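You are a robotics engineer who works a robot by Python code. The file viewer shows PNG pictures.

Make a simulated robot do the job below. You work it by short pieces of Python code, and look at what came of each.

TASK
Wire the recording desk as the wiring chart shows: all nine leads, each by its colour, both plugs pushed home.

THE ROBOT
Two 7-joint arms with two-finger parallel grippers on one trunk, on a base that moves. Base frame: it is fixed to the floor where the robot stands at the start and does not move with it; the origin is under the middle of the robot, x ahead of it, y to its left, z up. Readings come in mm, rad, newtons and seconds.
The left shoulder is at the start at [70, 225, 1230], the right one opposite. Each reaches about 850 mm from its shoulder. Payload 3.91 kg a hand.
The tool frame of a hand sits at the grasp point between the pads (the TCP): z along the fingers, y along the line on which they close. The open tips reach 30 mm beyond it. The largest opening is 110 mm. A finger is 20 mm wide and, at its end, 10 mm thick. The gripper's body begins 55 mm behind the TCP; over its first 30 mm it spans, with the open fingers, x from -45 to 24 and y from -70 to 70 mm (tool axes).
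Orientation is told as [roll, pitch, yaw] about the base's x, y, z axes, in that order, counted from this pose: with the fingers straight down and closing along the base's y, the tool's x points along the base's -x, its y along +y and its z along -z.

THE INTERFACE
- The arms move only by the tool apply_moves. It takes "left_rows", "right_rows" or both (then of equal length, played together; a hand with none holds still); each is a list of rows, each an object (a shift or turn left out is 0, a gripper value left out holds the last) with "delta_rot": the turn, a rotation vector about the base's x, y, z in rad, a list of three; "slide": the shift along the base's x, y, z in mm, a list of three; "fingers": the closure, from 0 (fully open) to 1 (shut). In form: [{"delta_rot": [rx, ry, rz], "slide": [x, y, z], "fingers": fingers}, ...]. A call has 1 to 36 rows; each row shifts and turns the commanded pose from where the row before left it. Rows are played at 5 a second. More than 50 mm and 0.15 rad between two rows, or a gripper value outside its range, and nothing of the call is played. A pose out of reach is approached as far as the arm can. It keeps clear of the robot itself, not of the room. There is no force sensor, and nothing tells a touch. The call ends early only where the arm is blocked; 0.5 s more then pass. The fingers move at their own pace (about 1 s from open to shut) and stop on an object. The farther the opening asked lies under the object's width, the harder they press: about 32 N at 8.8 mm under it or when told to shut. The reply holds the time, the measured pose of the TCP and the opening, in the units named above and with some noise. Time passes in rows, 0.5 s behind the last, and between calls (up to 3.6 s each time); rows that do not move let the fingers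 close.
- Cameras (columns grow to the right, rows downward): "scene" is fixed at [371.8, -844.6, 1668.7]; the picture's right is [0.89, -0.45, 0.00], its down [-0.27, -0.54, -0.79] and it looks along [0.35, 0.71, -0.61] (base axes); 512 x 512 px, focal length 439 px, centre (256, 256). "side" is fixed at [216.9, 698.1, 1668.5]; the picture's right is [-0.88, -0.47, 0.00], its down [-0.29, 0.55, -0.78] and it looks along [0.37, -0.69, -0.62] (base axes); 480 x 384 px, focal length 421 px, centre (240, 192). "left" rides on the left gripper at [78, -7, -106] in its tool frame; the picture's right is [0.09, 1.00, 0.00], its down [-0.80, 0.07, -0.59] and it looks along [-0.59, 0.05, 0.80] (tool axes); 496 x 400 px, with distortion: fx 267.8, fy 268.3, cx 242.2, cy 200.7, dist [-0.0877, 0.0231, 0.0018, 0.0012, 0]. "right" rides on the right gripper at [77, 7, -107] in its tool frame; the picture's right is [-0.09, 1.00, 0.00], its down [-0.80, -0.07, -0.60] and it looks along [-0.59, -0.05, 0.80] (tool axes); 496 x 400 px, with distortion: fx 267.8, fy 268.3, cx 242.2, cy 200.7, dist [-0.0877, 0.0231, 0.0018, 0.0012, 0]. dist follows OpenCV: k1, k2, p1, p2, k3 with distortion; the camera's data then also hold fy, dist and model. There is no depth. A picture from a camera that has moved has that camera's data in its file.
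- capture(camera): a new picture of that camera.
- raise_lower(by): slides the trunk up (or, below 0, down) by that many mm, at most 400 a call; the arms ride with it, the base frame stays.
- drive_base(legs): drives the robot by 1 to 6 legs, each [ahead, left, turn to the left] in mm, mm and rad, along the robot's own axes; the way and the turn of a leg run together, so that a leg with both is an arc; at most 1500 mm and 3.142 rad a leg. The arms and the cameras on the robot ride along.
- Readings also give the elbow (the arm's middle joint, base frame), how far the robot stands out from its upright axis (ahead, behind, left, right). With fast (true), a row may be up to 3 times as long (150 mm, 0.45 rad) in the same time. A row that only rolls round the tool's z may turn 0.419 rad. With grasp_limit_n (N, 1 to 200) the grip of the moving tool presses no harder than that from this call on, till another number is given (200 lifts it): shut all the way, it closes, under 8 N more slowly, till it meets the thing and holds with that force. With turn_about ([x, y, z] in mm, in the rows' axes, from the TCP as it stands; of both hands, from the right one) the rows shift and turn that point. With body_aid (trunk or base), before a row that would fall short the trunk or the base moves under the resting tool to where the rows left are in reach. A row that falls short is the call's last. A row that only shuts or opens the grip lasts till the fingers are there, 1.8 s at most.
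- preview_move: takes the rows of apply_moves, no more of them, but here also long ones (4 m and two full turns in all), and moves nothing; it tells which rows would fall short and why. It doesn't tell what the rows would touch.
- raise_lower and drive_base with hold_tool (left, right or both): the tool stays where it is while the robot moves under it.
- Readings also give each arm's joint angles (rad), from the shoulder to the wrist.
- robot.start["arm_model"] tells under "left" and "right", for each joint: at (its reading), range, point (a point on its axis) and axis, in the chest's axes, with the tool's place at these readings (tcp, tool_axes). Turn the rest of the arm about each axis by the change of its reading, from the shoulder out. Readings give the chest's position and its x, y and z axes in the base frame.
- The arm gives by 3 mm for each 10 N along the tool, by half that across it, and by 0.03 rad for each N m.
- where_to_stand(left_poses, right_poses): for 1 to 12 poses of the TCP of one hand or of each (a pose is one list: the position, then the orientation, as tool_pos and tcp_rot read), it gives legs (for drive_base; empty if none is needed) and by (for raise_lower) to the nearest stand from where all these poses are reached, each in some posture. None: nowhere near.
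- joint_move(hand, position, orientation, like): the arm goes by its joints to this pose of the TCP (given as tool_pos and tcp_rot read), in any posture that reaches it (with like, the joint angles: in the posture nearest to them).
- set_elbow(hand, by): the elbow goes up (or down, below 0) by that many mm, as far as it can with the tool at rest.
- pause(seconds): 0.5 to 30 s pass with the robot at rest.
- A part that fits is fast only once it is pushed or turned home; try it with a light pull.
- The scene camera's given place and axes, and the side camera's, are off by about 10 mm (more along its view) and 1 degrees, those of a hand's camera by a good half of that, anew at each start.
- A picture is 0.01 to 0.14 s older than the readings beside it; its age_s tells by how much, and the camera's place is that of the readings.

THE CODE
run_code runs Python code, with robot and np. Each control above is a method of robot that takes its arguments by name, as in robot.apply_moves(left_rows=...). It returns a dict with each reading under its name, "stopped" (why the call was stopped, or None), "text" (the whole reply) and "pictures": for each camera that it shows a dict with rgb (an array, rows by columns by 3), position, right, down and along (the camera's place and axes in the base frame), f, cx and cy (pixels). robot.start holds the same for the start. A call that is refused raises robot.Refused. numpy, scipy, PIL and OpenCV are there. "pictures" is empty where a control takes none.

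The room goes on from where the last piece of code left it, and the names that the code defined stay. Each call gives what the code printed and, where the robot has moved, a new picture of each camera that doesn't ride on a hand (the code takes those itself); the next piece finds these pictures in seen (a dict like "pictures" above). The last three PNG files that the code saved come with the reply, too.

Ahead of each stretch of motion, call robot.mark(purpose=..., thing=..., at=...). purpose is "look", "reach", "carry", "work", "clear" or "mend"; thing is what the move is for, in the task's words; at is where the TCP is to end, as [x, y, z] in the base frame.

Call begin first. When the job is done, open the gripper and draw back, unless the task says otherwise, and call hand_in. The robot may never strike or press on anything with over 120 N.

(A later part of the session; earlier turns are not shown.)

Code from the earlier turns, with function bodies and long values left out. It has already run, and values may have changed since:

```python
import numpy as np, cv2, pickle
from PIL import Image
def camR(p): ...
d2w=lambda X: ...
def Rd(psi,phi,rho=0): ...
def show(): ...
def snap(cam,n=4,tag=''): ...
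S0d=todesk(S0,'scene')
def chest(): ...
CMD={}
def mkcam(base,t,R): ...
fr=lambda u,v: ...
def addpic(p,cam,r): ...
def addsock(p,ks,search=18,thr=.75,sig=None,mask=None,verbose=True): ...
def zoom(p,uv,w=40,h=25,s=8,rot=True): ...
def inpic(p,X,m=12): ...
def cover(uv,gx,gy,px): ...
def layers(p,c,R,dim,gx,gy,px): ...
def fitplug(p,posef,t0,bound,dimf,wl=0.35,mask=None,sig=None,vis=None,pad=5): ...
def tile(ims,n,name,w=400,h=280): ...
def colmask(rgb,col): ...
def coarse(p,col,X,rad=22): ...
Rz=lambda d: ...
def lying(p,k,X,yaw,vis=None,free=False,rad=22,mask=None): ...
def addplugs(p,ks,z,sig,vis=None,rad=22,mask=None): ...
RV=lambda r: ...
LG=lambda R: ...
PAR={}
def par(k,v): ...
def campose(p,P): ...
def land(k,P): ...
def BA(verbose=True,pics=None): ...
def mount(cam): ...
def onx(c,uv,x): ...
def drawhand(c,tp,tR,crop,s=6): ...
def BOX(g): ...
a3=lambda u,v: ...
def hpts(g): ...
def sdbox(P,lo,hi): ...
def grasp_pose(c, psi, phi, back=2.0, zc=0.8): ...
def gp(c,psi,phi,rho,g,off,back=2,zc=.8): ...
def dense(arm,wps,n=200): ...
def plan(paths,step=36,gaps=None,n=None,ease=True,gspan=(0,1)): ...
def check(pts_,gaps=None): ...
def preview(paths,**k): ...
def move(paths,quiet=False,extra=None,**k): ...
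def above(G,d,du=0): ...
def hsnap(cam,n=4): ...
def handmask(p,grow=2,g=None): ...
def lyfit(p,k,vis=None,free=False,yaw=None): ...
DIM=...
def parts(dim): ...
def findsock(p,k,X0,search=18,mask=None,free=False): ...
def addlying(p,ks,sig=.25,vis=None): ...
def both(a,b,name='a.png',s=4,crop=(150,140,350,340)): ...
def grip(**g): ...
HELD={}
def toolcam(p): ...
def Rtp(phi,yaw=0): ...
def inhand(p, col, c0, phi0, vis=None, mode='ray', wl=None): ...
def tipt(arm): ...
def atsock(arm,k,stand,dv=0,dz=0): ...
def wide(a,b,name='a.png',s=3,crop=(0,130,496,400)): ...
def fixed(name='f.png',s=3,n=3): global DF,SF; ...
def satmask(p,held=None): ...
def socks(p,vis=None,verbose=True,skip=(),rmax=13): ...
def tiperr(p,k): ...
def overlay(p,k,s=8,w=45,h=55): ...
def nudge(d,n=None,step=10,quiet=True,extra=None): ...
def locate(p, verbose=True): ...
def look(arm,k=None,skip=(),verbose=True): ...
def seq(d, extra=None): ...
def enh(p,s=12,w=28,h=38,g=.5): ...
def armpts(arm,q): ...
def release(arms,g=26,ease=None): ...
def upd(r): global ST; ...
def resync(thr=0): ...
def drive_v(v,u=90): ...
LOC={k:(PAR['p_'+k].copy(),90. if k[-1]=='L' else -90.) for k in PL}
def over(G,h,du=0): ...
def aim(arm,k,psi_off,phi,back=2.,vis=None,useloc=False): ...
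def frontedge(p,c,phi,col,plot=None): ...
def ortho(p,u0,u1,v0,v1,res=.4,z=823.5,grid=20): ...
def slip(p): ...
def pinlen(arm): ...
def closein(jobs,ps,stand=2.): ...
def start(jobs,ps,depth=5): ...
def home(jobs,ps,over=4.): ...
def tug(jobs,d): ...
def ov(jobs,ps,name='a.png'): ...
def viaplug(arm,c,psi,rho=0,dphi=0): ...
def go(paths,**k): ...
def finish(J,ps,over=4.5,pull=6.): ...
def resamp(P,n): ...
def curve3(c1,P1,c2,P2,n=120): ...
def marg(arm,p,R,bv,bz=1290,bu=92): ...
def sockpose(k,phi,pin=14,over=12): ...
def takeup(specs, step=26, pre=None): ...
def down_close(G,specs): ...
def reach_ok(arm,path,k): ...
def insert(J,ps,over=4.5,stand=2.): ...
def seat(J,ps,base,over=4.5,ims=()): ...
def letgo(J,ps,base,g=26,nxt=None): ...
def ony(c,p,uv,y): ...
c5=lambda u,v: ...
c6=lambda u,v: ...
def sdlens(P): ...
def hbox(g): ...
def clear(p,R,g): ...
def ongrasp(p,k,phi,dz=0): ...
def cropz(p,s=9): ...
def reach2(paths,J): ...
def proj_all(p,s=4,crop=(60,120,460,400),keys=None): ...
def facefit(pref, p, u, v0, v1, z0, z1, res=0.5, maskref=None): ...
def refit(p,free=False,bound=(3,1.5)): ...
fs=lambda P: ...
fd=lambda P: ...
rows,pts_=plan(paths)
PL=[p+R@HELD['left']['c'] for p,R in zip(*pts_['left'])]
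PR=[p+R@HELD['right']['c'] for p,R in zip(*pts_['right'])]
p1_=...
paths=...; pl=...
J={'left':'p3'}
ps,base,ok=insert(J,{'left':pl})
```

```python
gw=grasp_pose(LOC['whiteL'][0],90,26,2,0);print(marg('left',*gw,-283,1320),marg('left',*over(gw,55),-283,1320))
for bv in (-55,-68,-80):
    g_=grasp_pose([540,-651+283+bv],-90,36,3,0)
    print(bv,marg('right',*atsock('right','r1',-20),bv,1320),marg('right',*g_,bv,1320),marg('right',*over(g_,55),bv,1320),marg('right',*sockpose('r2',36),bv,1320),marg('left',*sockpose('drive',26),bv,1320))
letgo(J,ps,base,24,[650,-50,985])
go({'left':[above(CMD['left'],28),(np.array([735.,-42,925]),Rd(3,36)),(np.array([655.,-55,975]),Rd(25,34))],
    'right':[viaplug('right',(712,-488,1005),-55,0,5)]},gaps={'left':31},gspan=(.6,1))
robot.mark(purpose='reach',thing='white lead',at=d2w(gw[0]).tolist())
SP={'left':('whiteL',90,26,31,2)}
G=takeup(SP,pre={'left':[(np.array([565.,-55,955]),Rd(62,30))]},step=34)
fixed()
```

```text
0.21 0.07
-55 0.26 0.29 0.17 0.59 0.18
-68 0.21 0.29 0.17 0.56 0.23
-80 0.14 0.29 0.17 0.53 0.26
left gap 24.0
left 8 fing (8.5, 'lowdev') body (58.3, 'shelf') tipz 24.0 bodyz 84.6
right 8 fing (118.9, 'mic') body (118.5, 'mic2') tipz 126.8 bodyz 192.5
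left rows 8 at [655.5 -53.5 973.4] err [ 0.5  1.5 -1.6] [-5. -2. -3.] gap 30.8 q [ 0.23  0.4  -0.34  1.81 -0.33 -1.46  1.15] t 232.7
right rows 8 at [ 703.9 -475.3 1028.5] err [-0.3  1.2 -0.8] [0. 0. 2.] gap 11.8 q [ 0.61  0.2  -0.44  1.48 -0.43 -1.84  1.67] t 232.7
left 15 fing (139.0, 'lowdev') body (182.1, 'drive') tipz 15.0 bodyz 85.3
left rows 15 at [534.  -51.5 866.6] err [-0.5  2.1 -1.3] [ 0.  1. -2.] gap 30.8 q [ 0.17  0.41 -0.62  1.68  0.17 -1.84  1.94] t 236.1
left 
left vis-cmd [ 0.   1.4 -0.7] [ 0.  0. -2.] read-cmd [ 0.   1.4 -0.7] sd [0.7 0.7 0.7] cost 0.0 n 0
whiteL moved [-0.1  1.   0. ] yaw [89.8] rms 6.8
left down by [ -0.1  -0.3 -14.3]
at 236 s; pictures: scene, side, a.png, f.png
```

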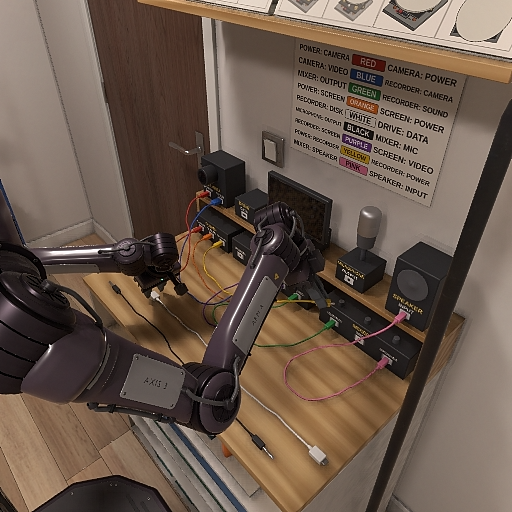

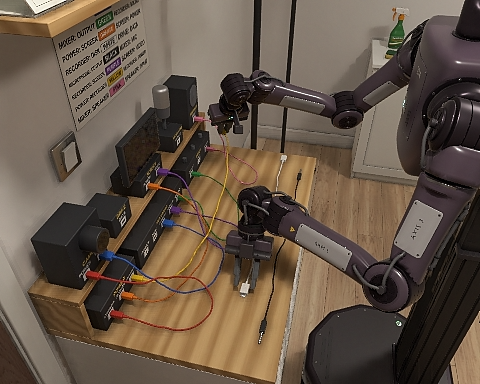

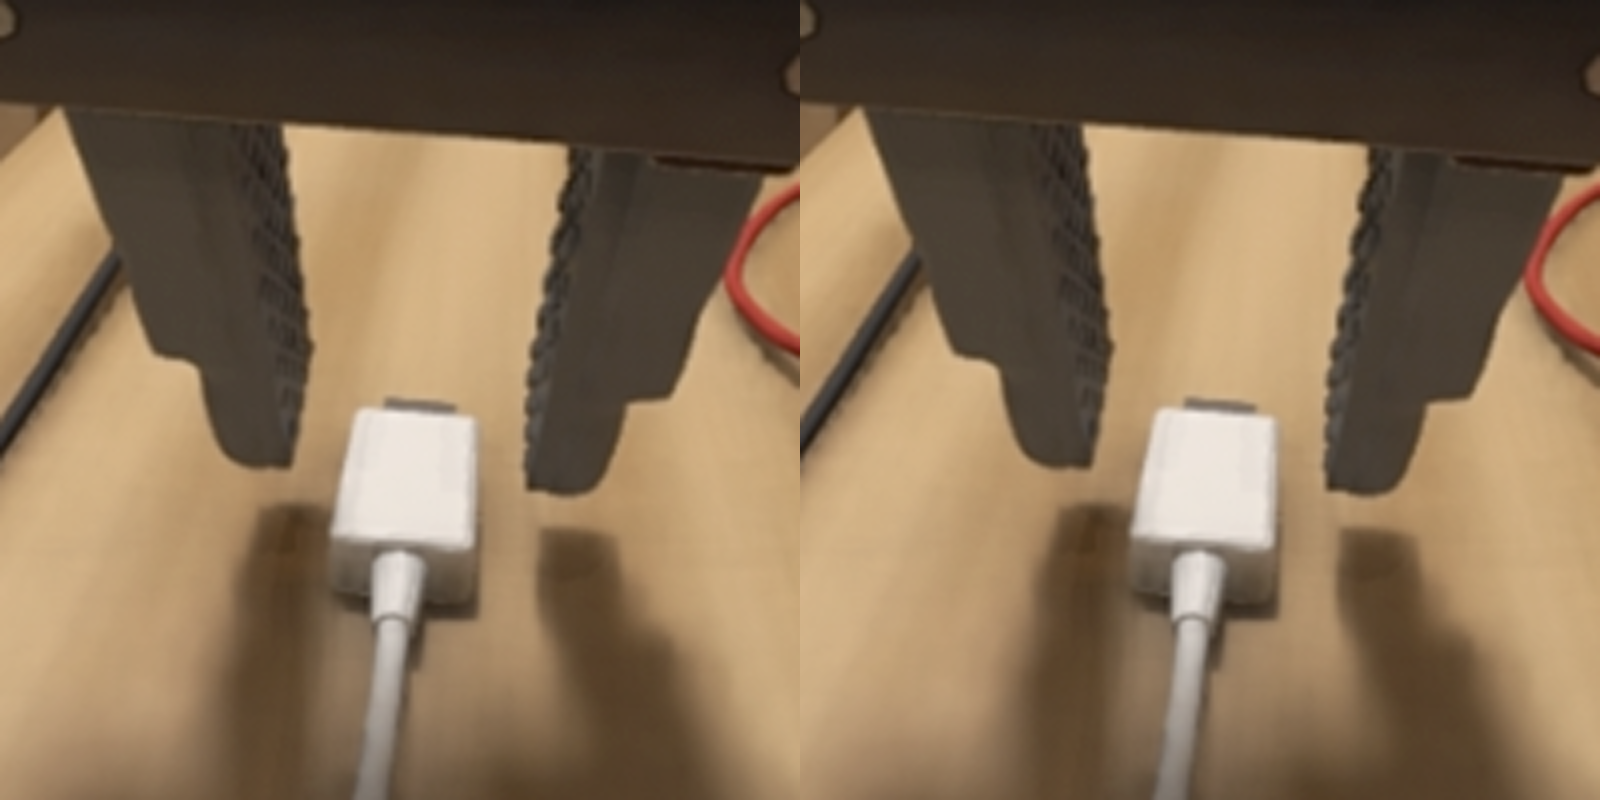

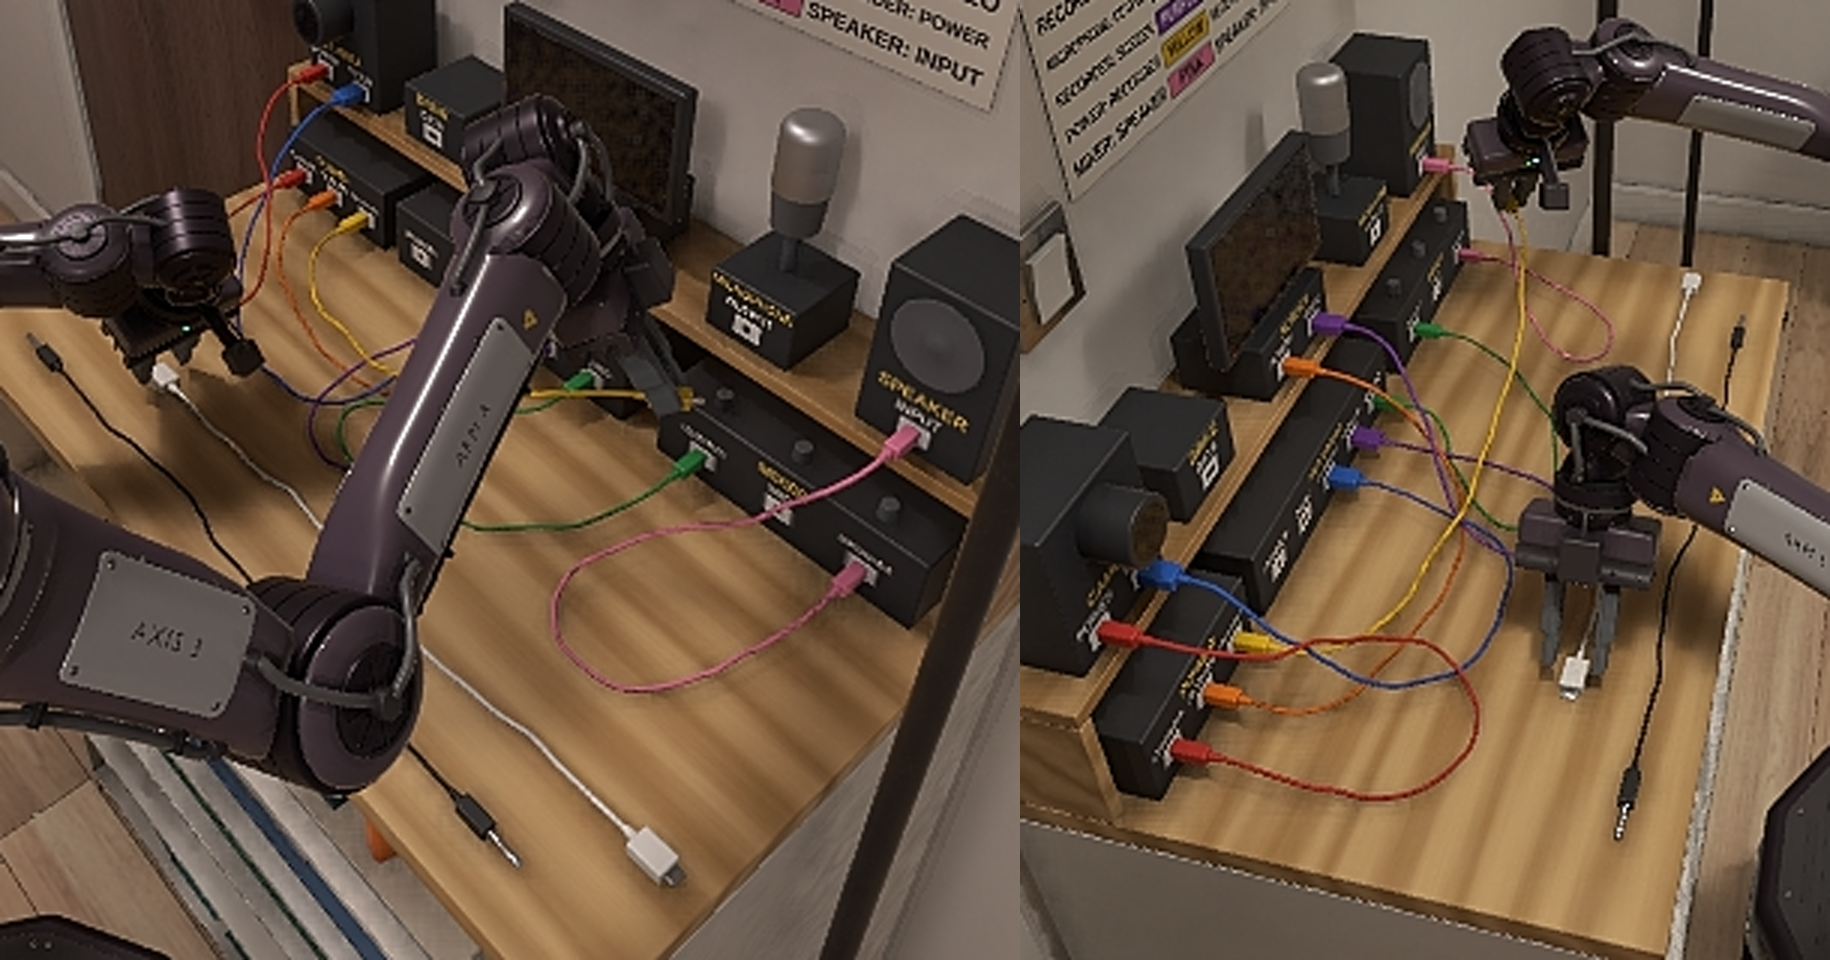

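```python
down_close(G,SP)
```

```text
left rows 3 at [532.8 -53.1 852.1] err [-1.7  0.8 -1.6] [ 0.  1. -2.] gap 30.8 q [ 0.17  0.4  -0.63  1.64  0.18 -1.8   1.95] t 236.9
left plug in tool [ 0.1 -0.2 29.2] moved [-0.8  0.2] tipz -0.1
left gap 18.7 err [-0.7  1.5 -1.5] t 237.7
left whiteL centre in tool [-0.69  0.05 29.61] shift (axis,up) [0.2  0.04]
at 238 s; pictures: scene, side, a.png
```

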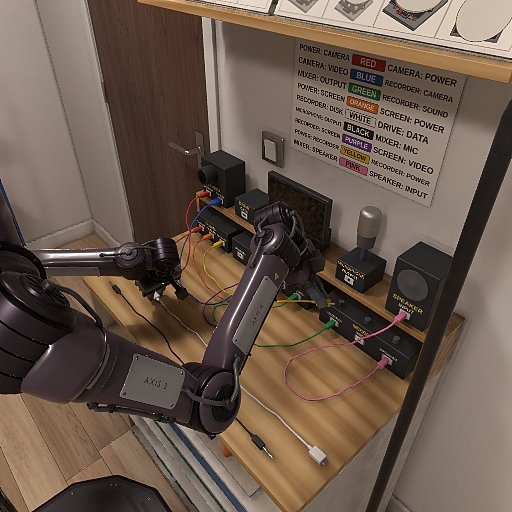

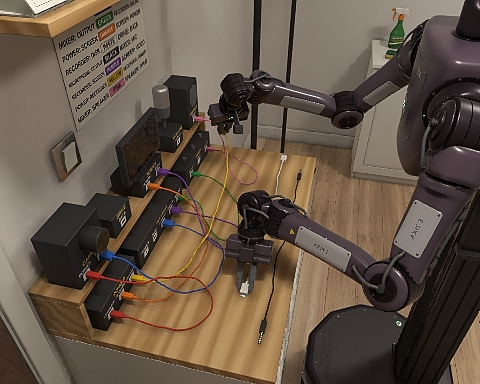

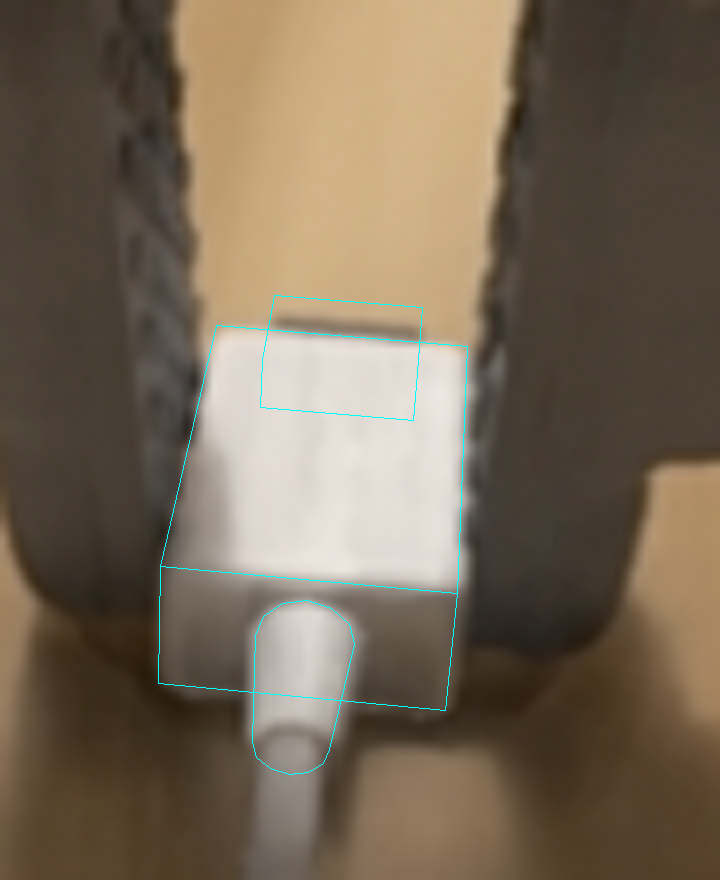

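```python
SF2=mkcam(snap('scene',8),S0d['position'],camR(S0d))
vis=[];print(lying(SF2,'whiteR',[*LOC['whiteR'][0],PAR['zp'][0]],-90,vis,free=True,rad=0))
Image.fromarray(np.hstack([ortho(SF2,500,570,-700,-610,.1,826.6,10),ortho(SF2,430,500,-610,-520,.1,826.6,10)])).save('a.png')
```

```text
(array([ 534.814, -650.671,  826.594]), array([-89.802,  29.494,  19.67 ,   8.725,  10.305]), np.float64(5.845081396313161))
at 238 s; pictures: a.png
```

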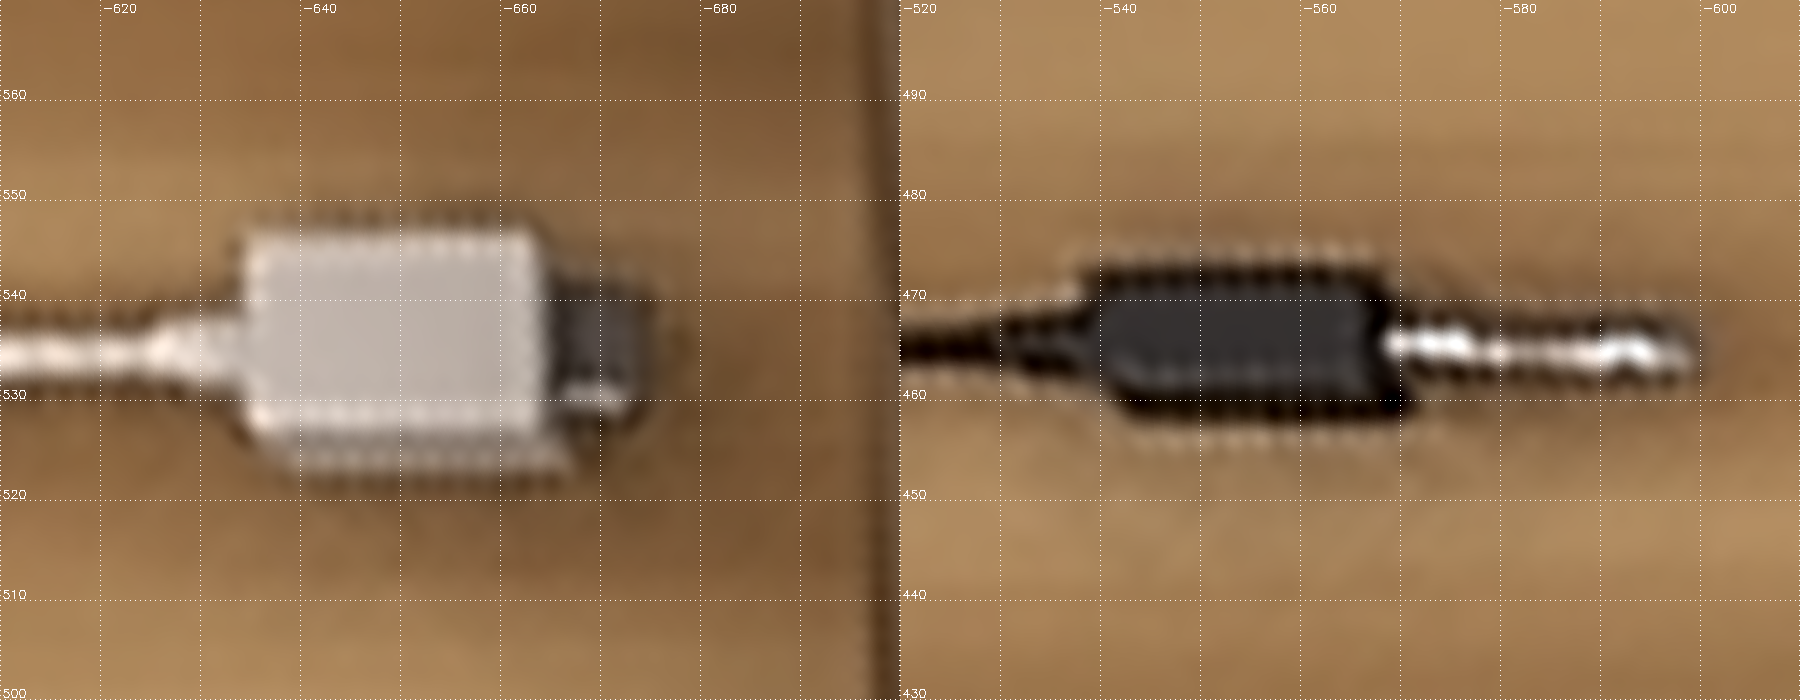

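```python
DIM['usb'][3]=8.9;DIM['big'][3]=29.6
robot.mark(purpose='carry',thing='white lead',at=d2w(viaplug('left',(533,180,862),86)[0]).tolist())
if go({'left':[viaplug('left',(533,-40,862),86)]}):
    robot.mark(purpose='carry',thing='yellow lead',at=d2w(atsock('right','r1',9)[0]).tolist())
    drive_v(-62);show();fixed()
```

```text
left 2 fing (254.2, 'lowdev') body (222.6, 'lowdev') tipz 0.7 bodyz 71.0
left rows 2 at [532.6 -51.7 890.4] err [0.5 1.8 2.1] [-4.  1. -0.] gap 18.7 q [ 0.16  0.44 -0.6   1.77  0.16 -1.87  1.89] t 238.6
base (array([ 93.129, -65.889]), 0.263)
left [530.3 167.3 888. ] [86.33 25.9   0.15] gap 18.7 q [ 0.16  0.44 -0.6   1.77  0.16 -1.87  1.89] elb [ 218.  277. 1051.]
right [ 704.8 -253.7 1029.6] [-54.64  31.     0.  ] gap 11.8 q [ 0.62  0.2  -0.44  1.48 -0.43 -1.84  1.67] elb [ 346. -341. 1090.]
t 240.9 chest [  94.  -63. 1320.]
at 241 s; pictures: scene, side, f.png
```

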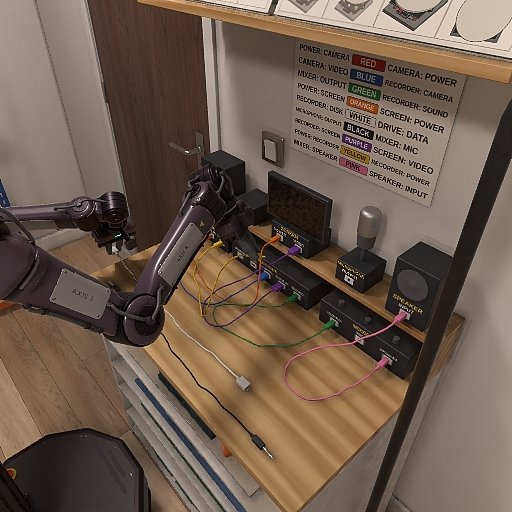

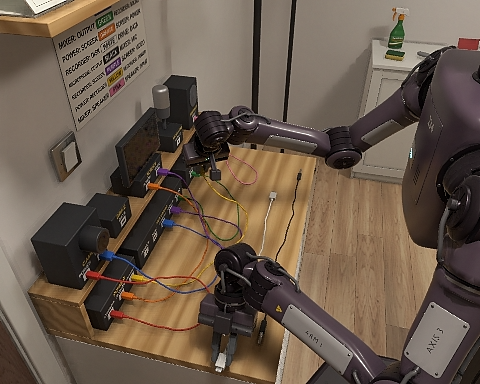

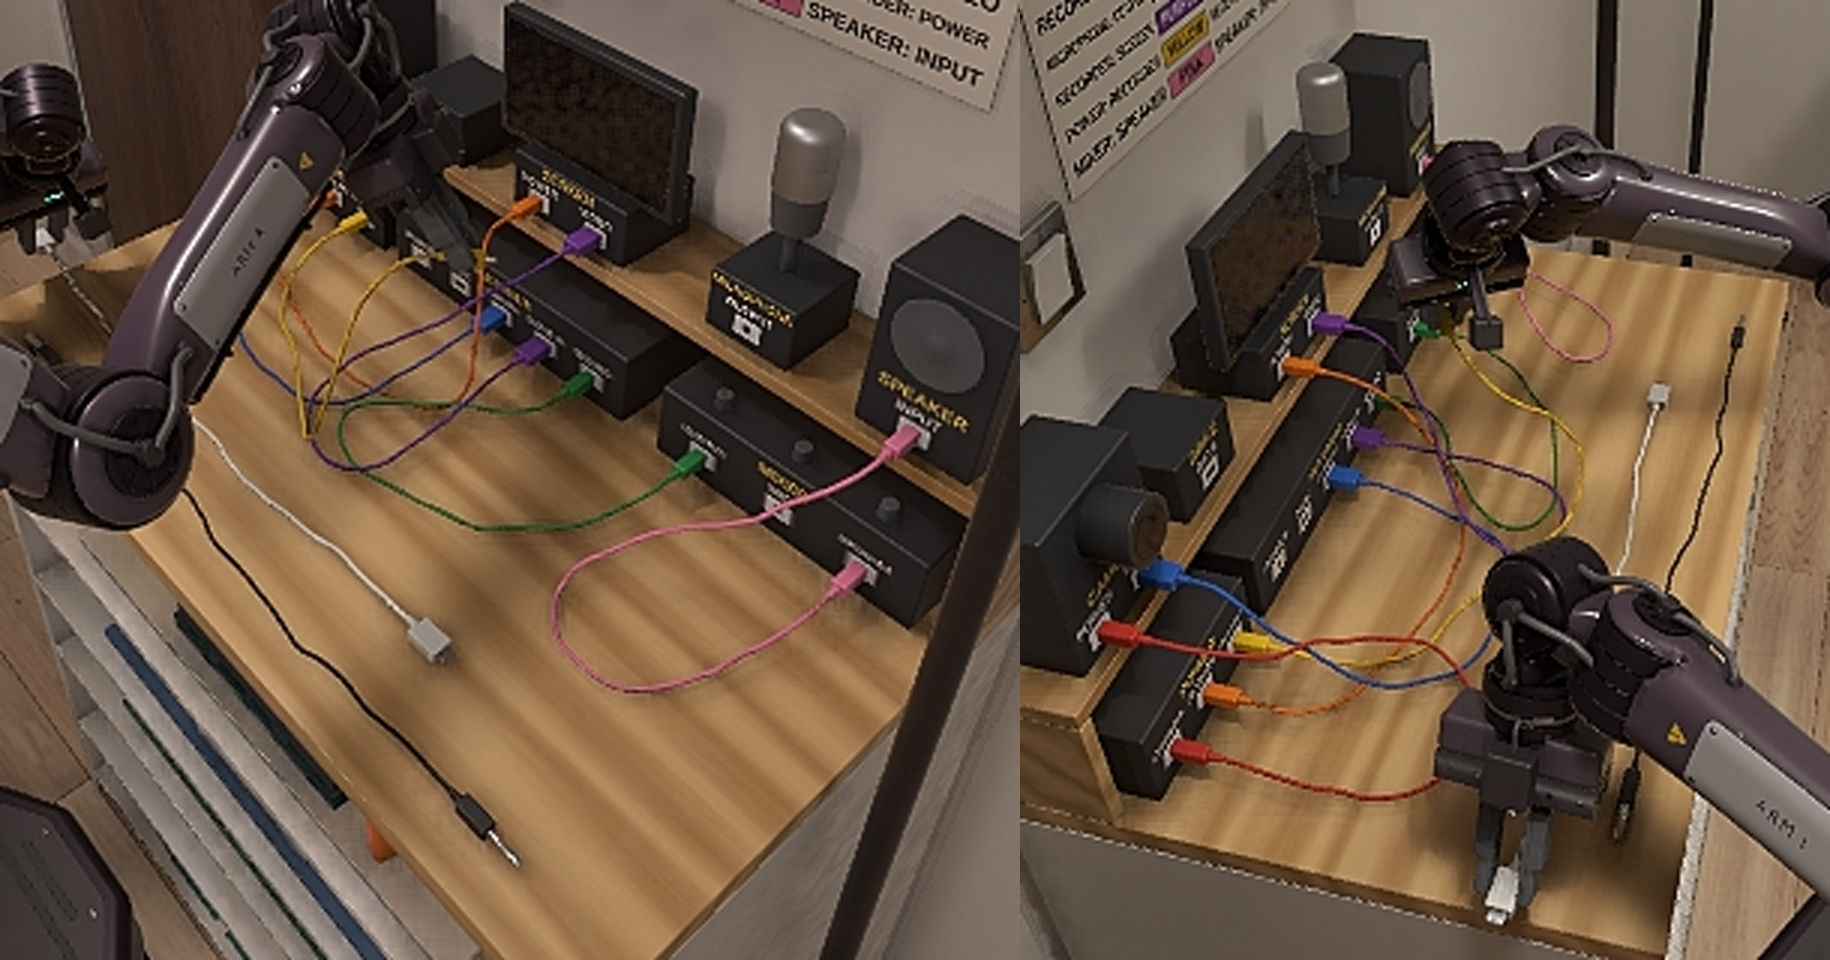

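```python
paths={'right':[viaplug('right',(742,-165,980),-30,0,3),viaplug('right',(760,-98,905),-6),viaplug('right',(764,-82,860),0),atsock('right','r1',17),atsock('right','r1',9)]}
if reach2(paths,{'right':'r1'}) and go(paths):
    pr=look('right','r1');print(slip(pr));Image.fromarray(overlay(pr,'r1')).save('a.png');Image.fromarray(proj_all(pr,3,(0,100,496,400))).save('b.png');fixed()
```

```text
right 12 fing (23.7, 'lowdev') body (56.7, 'shelf') tipz 22.8 bodyz 93.0
right rows 12 at [767.1 -80.7 876.2] err [-1.  -1.3  0.5] [-2. -3. -1.] gap 11.8 q [ 0.83 -0.   -0.8   0.77 -0.48 -0.98  1.18] t 244.0
right r2(0.1,0.3 r7 v1.0)
right vis-cmd [-1.5 -1.1  0.5] [-1. -4. -0.] read-cmd [-1.3 -1.   0.7] sd [0.58 0.29 0.34] cost 0.2 n 1
right r1 tip [-10.37  -1.1    0.65] axis [0.  0.2]
0.23
at 244 s; pictures: scene, side, a.png, b.png, f.png
```

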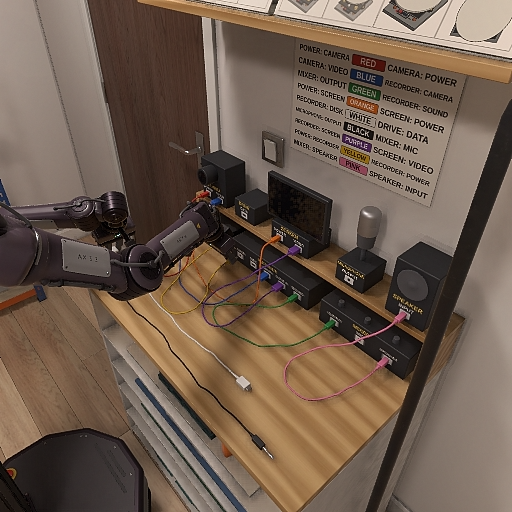

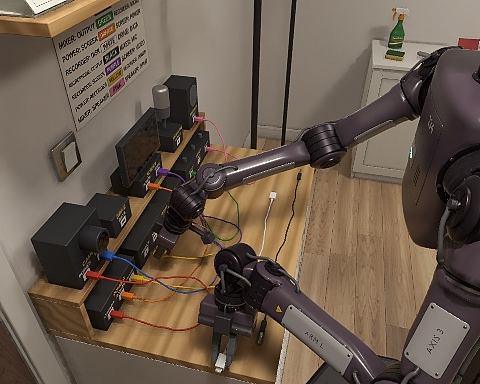

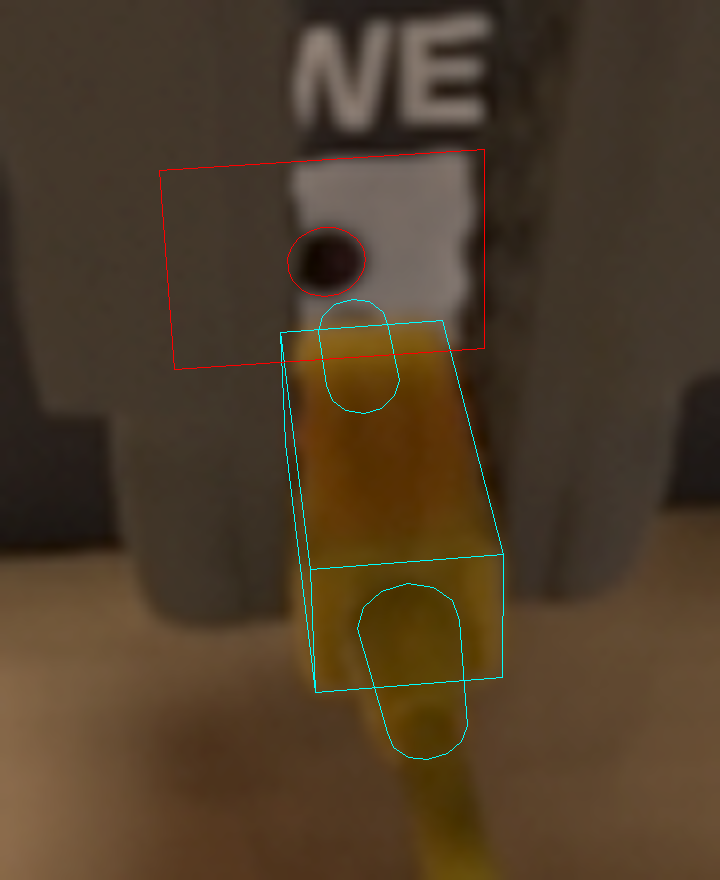

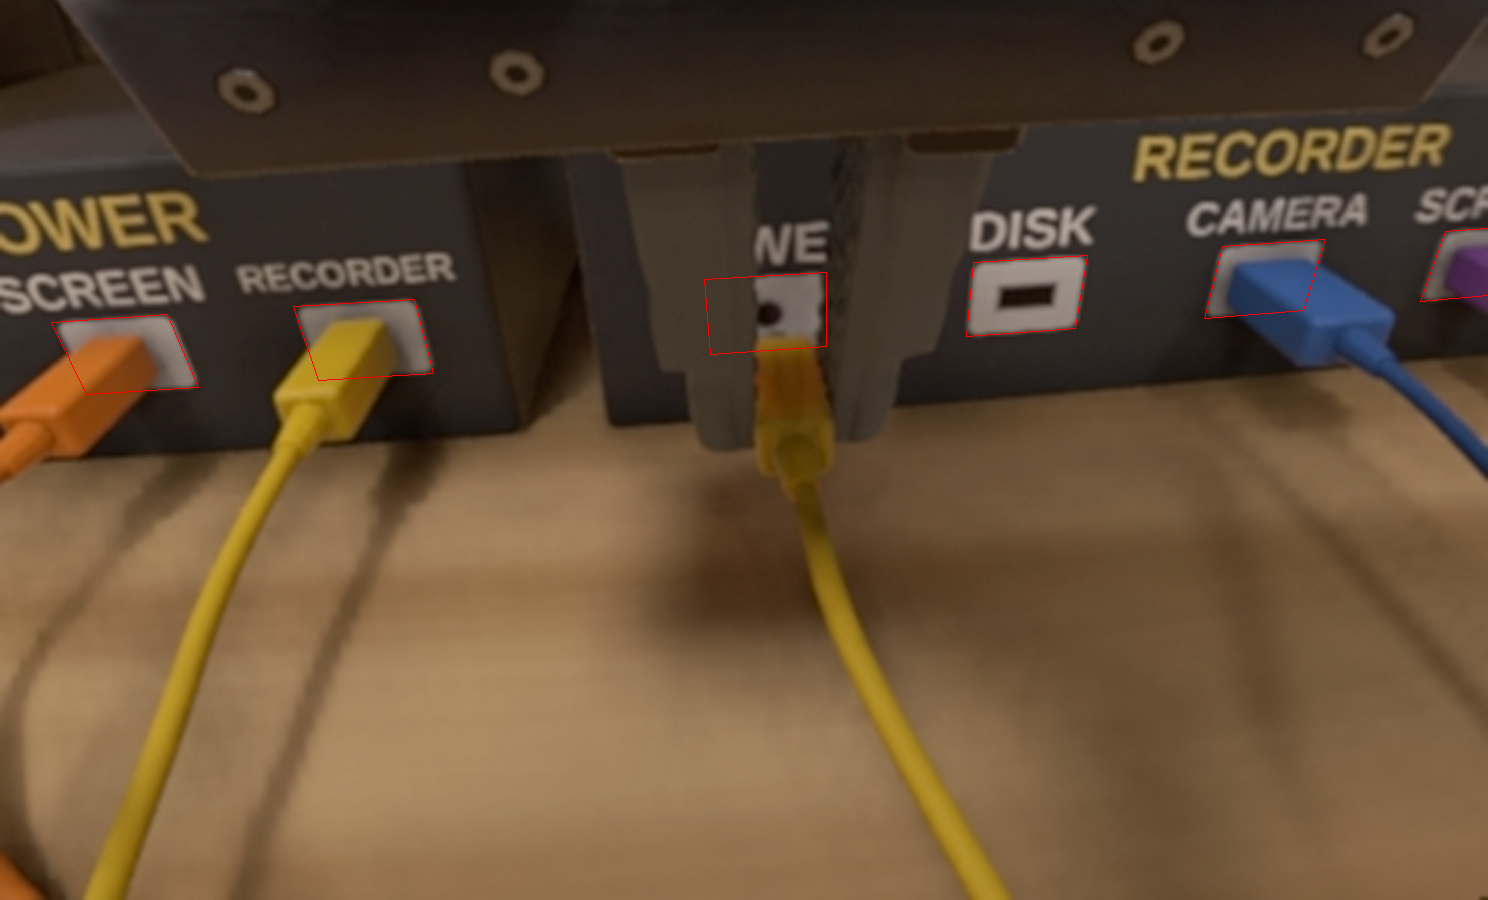

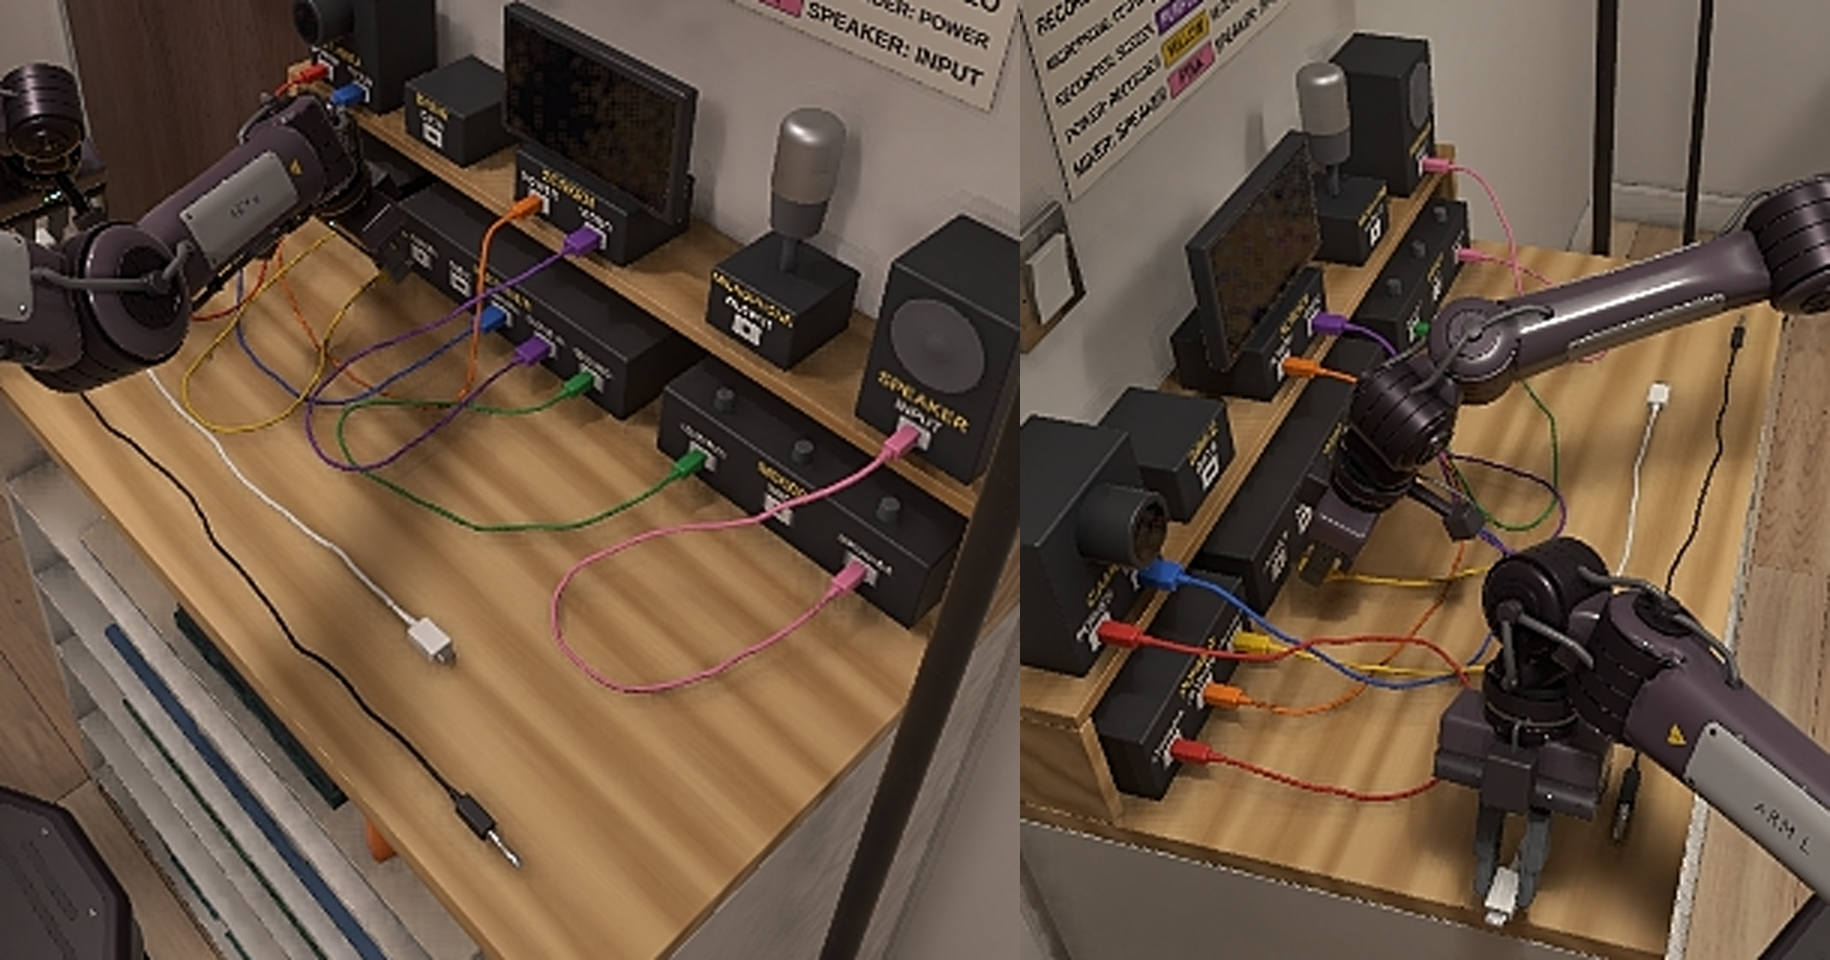

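```python
Image.fromarray(cv2.resize(pr['rgb'][::-1,::-1],None,fx=2,fy=2)).save('b.png')
J={'right':'r1'};ps,base,ok=insert(J,{'right':pr});print(ok);fixed()
o=lying(SF,'whiteR',[535,-430,PAR['zp'][0]],-90,None,rad=25);print(o);print(lying(DF,'whiteR',o[0],o[1][0],None,rad=0))
```

```text
right r1 tip [-1.86 -0.2  -0.85] axis [0.  0.2]
right base lag [-1.3 -1.2 -0.4] slip 0.94
right r1 tip [3.73 0.12 0.47] axis [0.1 0. ]
right slip 1.02 lag [-3.5 -1.2  0.2] [-2. -1.  1.]
right r1 tip [ 9.94 -0.01  0.15] axis [ 0.1 -0.5]
right HOME slip 0.53 lag [-7.8 -1.2  0.2] [-6.  8.  1.]
pressed by {'right': np.float64(6.5)}
right r1 tip [ 9.78 -0.06  0.35] axis [0.1 0.5]
right TUG slip 0.84 lag [ 0.3 -1.5 -0.2] [ 1. -8.  2.]
right depth change under pull -0.15
True
(array([ 533.457, -426.961,  826.594]), array([-89.581]), np.float64(7.197057698827957))
(array([ 533.568, -426.103,  826.594]), array([-88.07]), np.float64(6.8368642455700765))
at 248 s; pictures: scene, side, b.png, a.png, f.png
```

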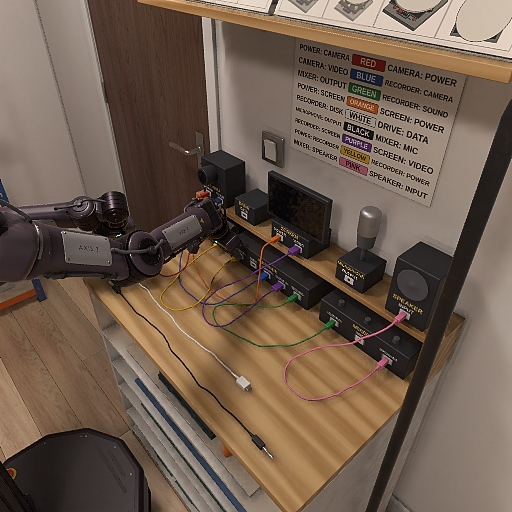

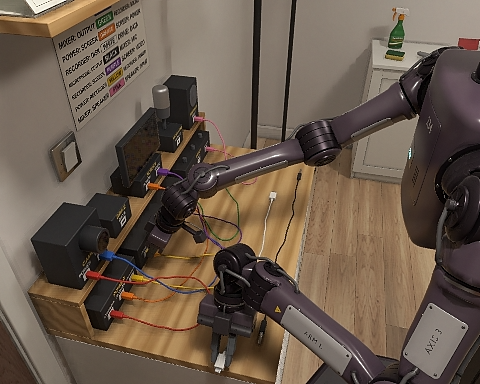

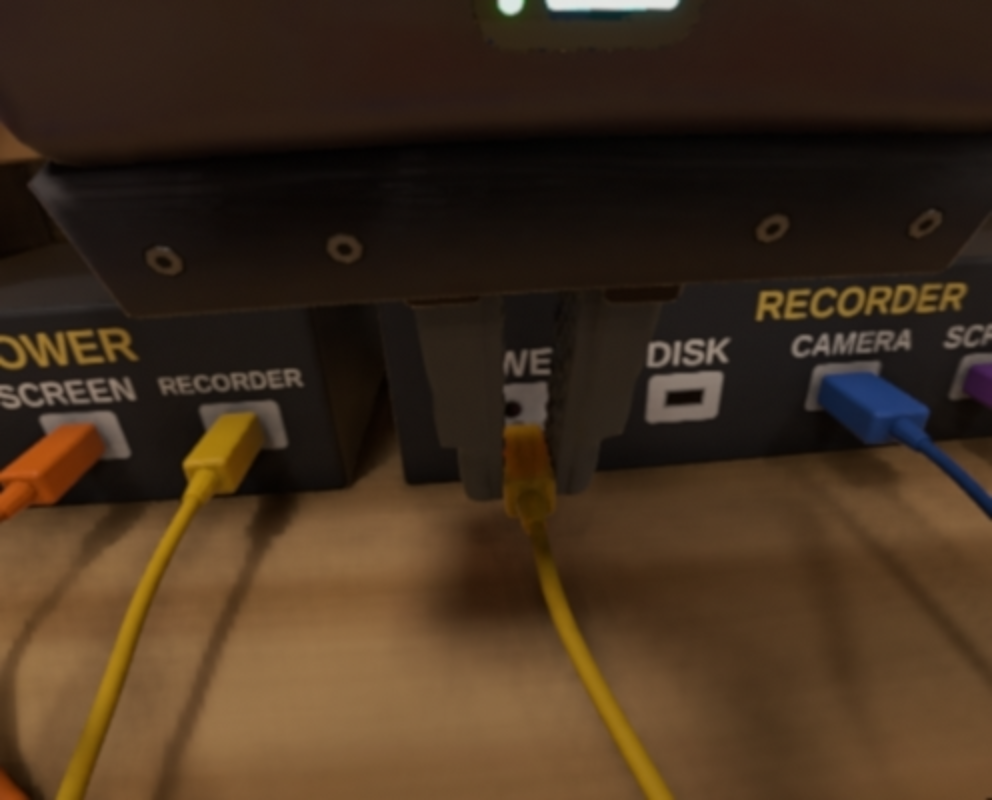

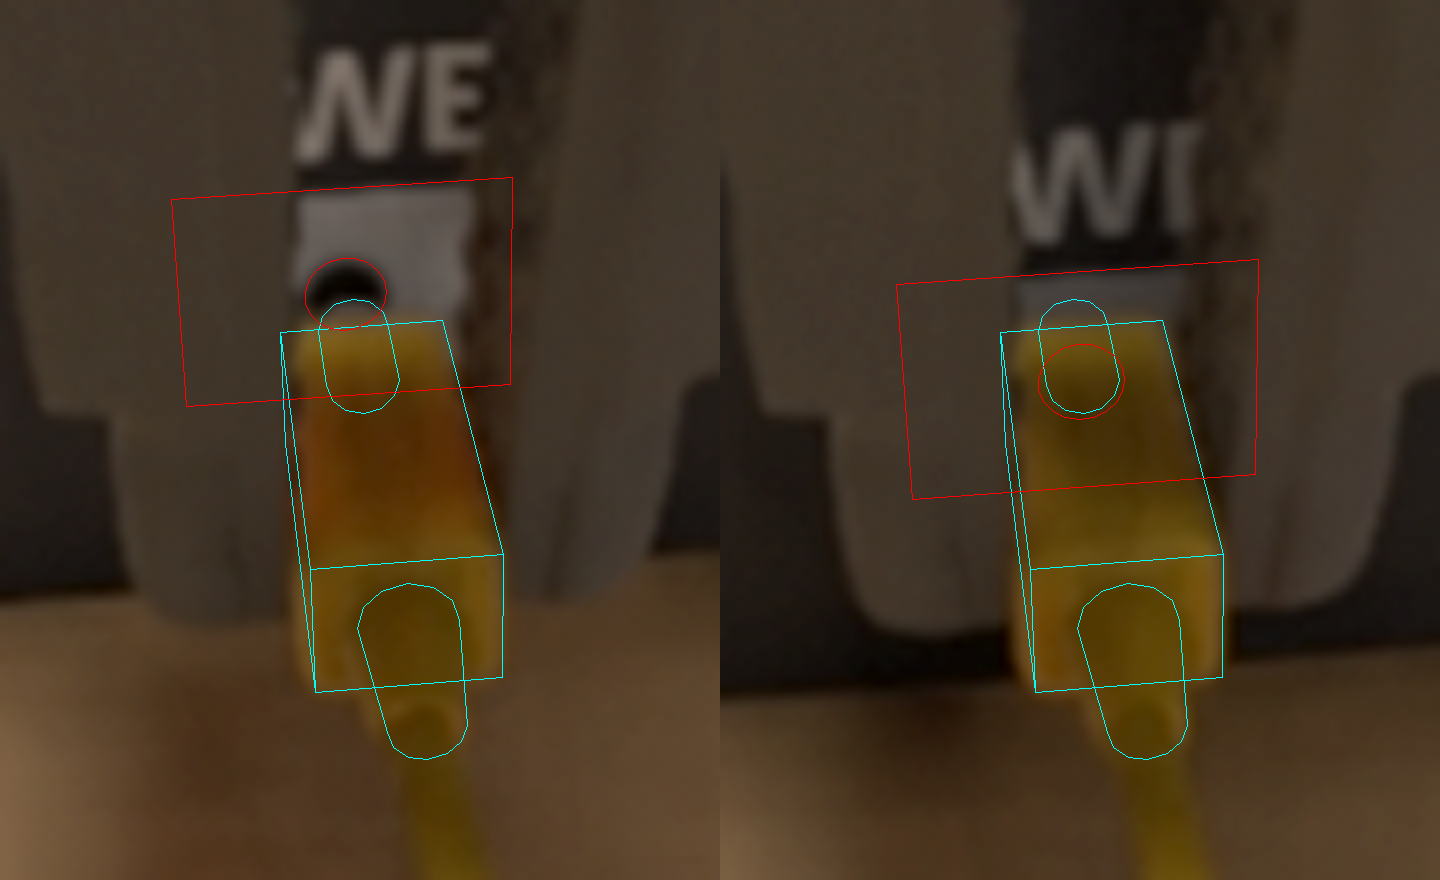

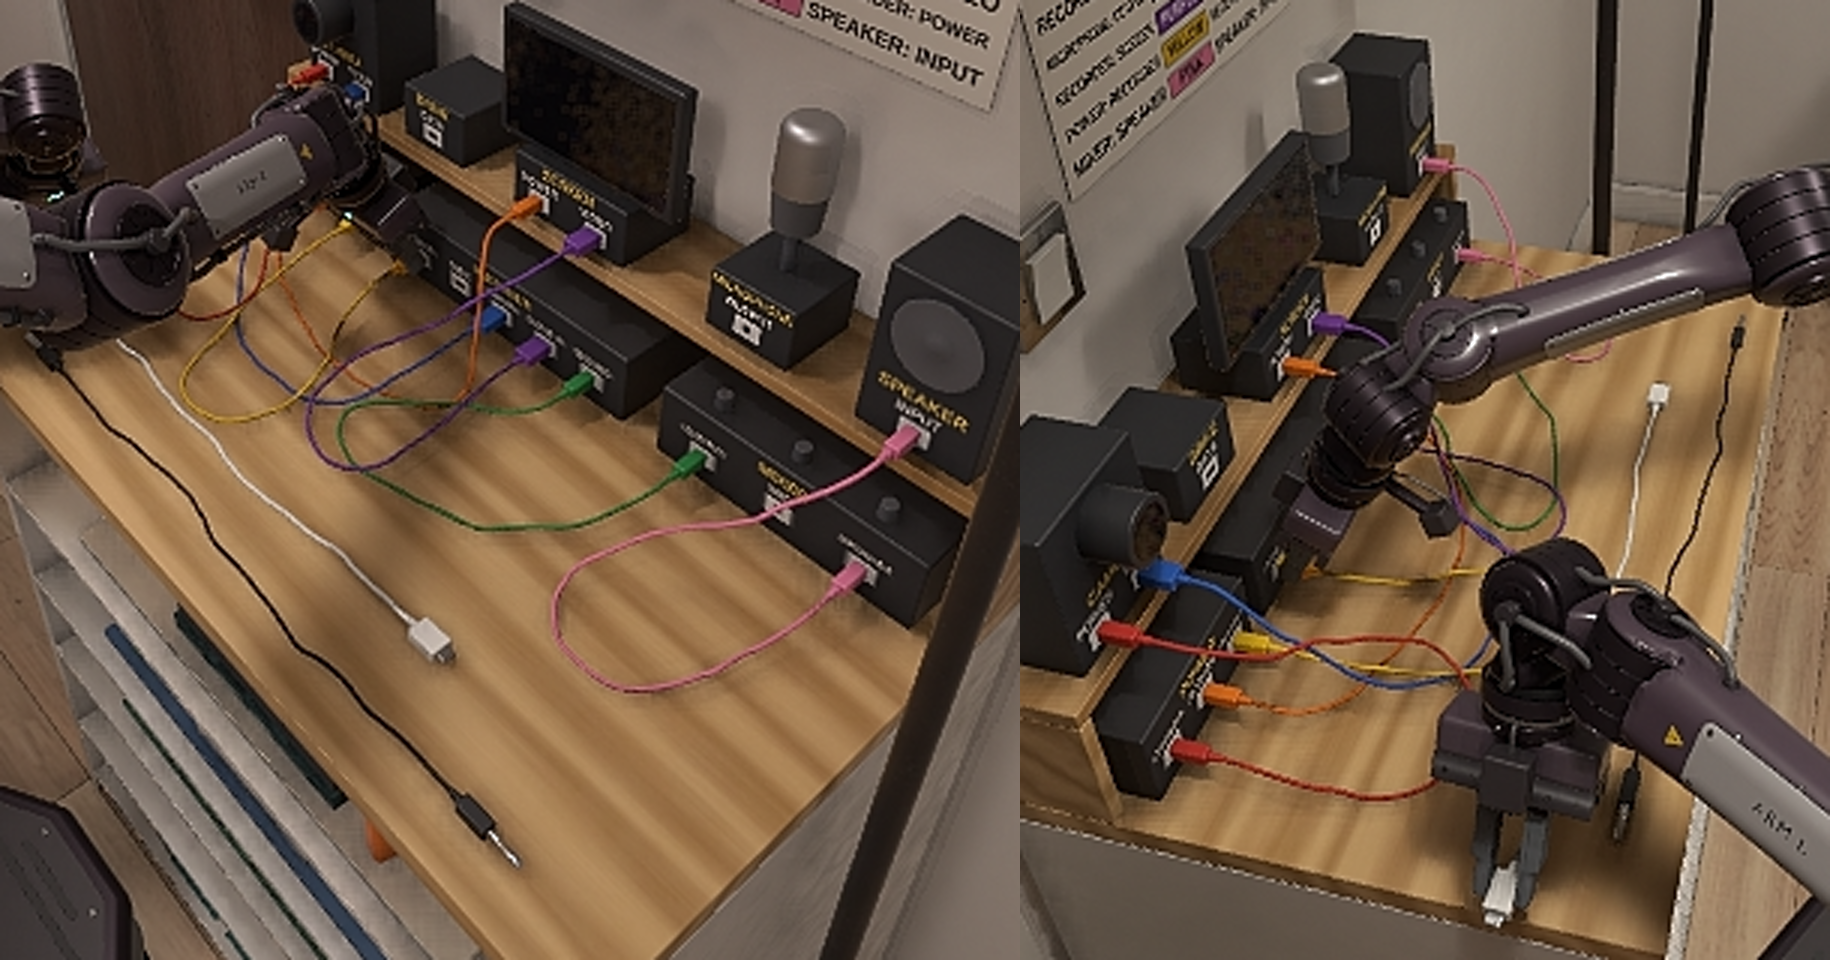

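```python
LOC['whiteR']=(np.array([533.5,-426.6]),-89.2)
gw=grasp_pose(LOC['whiteR'][0],-89.2,36,3,0)
letgo(J,ps,base,24,[690,-110,965])
go({'right':[above(CMD['right'],35),(np.array([715.,-100,955]),Rd(-10,29))]})
robot.mark(purpose='reach',thing='white lead',at=d2w(gw[0]).tolist())
SP={'right':('whiteR',-89.2,36,31,3)}
G=takeup(SP,pre={'right':[(np.array([630.,-220,985]),Rd(-38,33)),(np.array([555.,-375,950]),Rd(-72,36))]},step=36)
```

```text
right gap 24.0
right 4 fing (3.8, 'lowdev') body (36.8, 'shelf') tipz 23.2 bodyz 93.4
right rows 4 at [714.3 -99.8 956.2] err [-0.7  0.2  1.2] [3. 1. 0.] gap 24.0 q [ 0.65  0.11 -0.67  1.31 -0.62 -1.37  1.42] t 251.7
right 16 fing (80.9, 'lowdev') body (122.5, 'drive') tipz 15.0 bodyz 75.5
right rows 16 at [ 535.  -411.7  869.2] err [ 1.7 -0.8  2.5] [ 0. -2.  0.] gap 31.1 q [ 0.09  0.56 -0.41  1.67 -0.2  -1.76  2.12] t 255.9
right 
right vis-cmd [ 1.3 -0.3  2. ] [ 0. -1. -1.] read-cmd [ 1.3 -0.3  2. ] sd [0.7 0.7 0.7] cost 0.0 n 0
whiteR moved [-0.1 -3.   0. ] yaw [-88.5] rms 6.0
right down by [ -1.4  -2.7 -17. ]
at 256 s; pictures: scene, side, a.png
```

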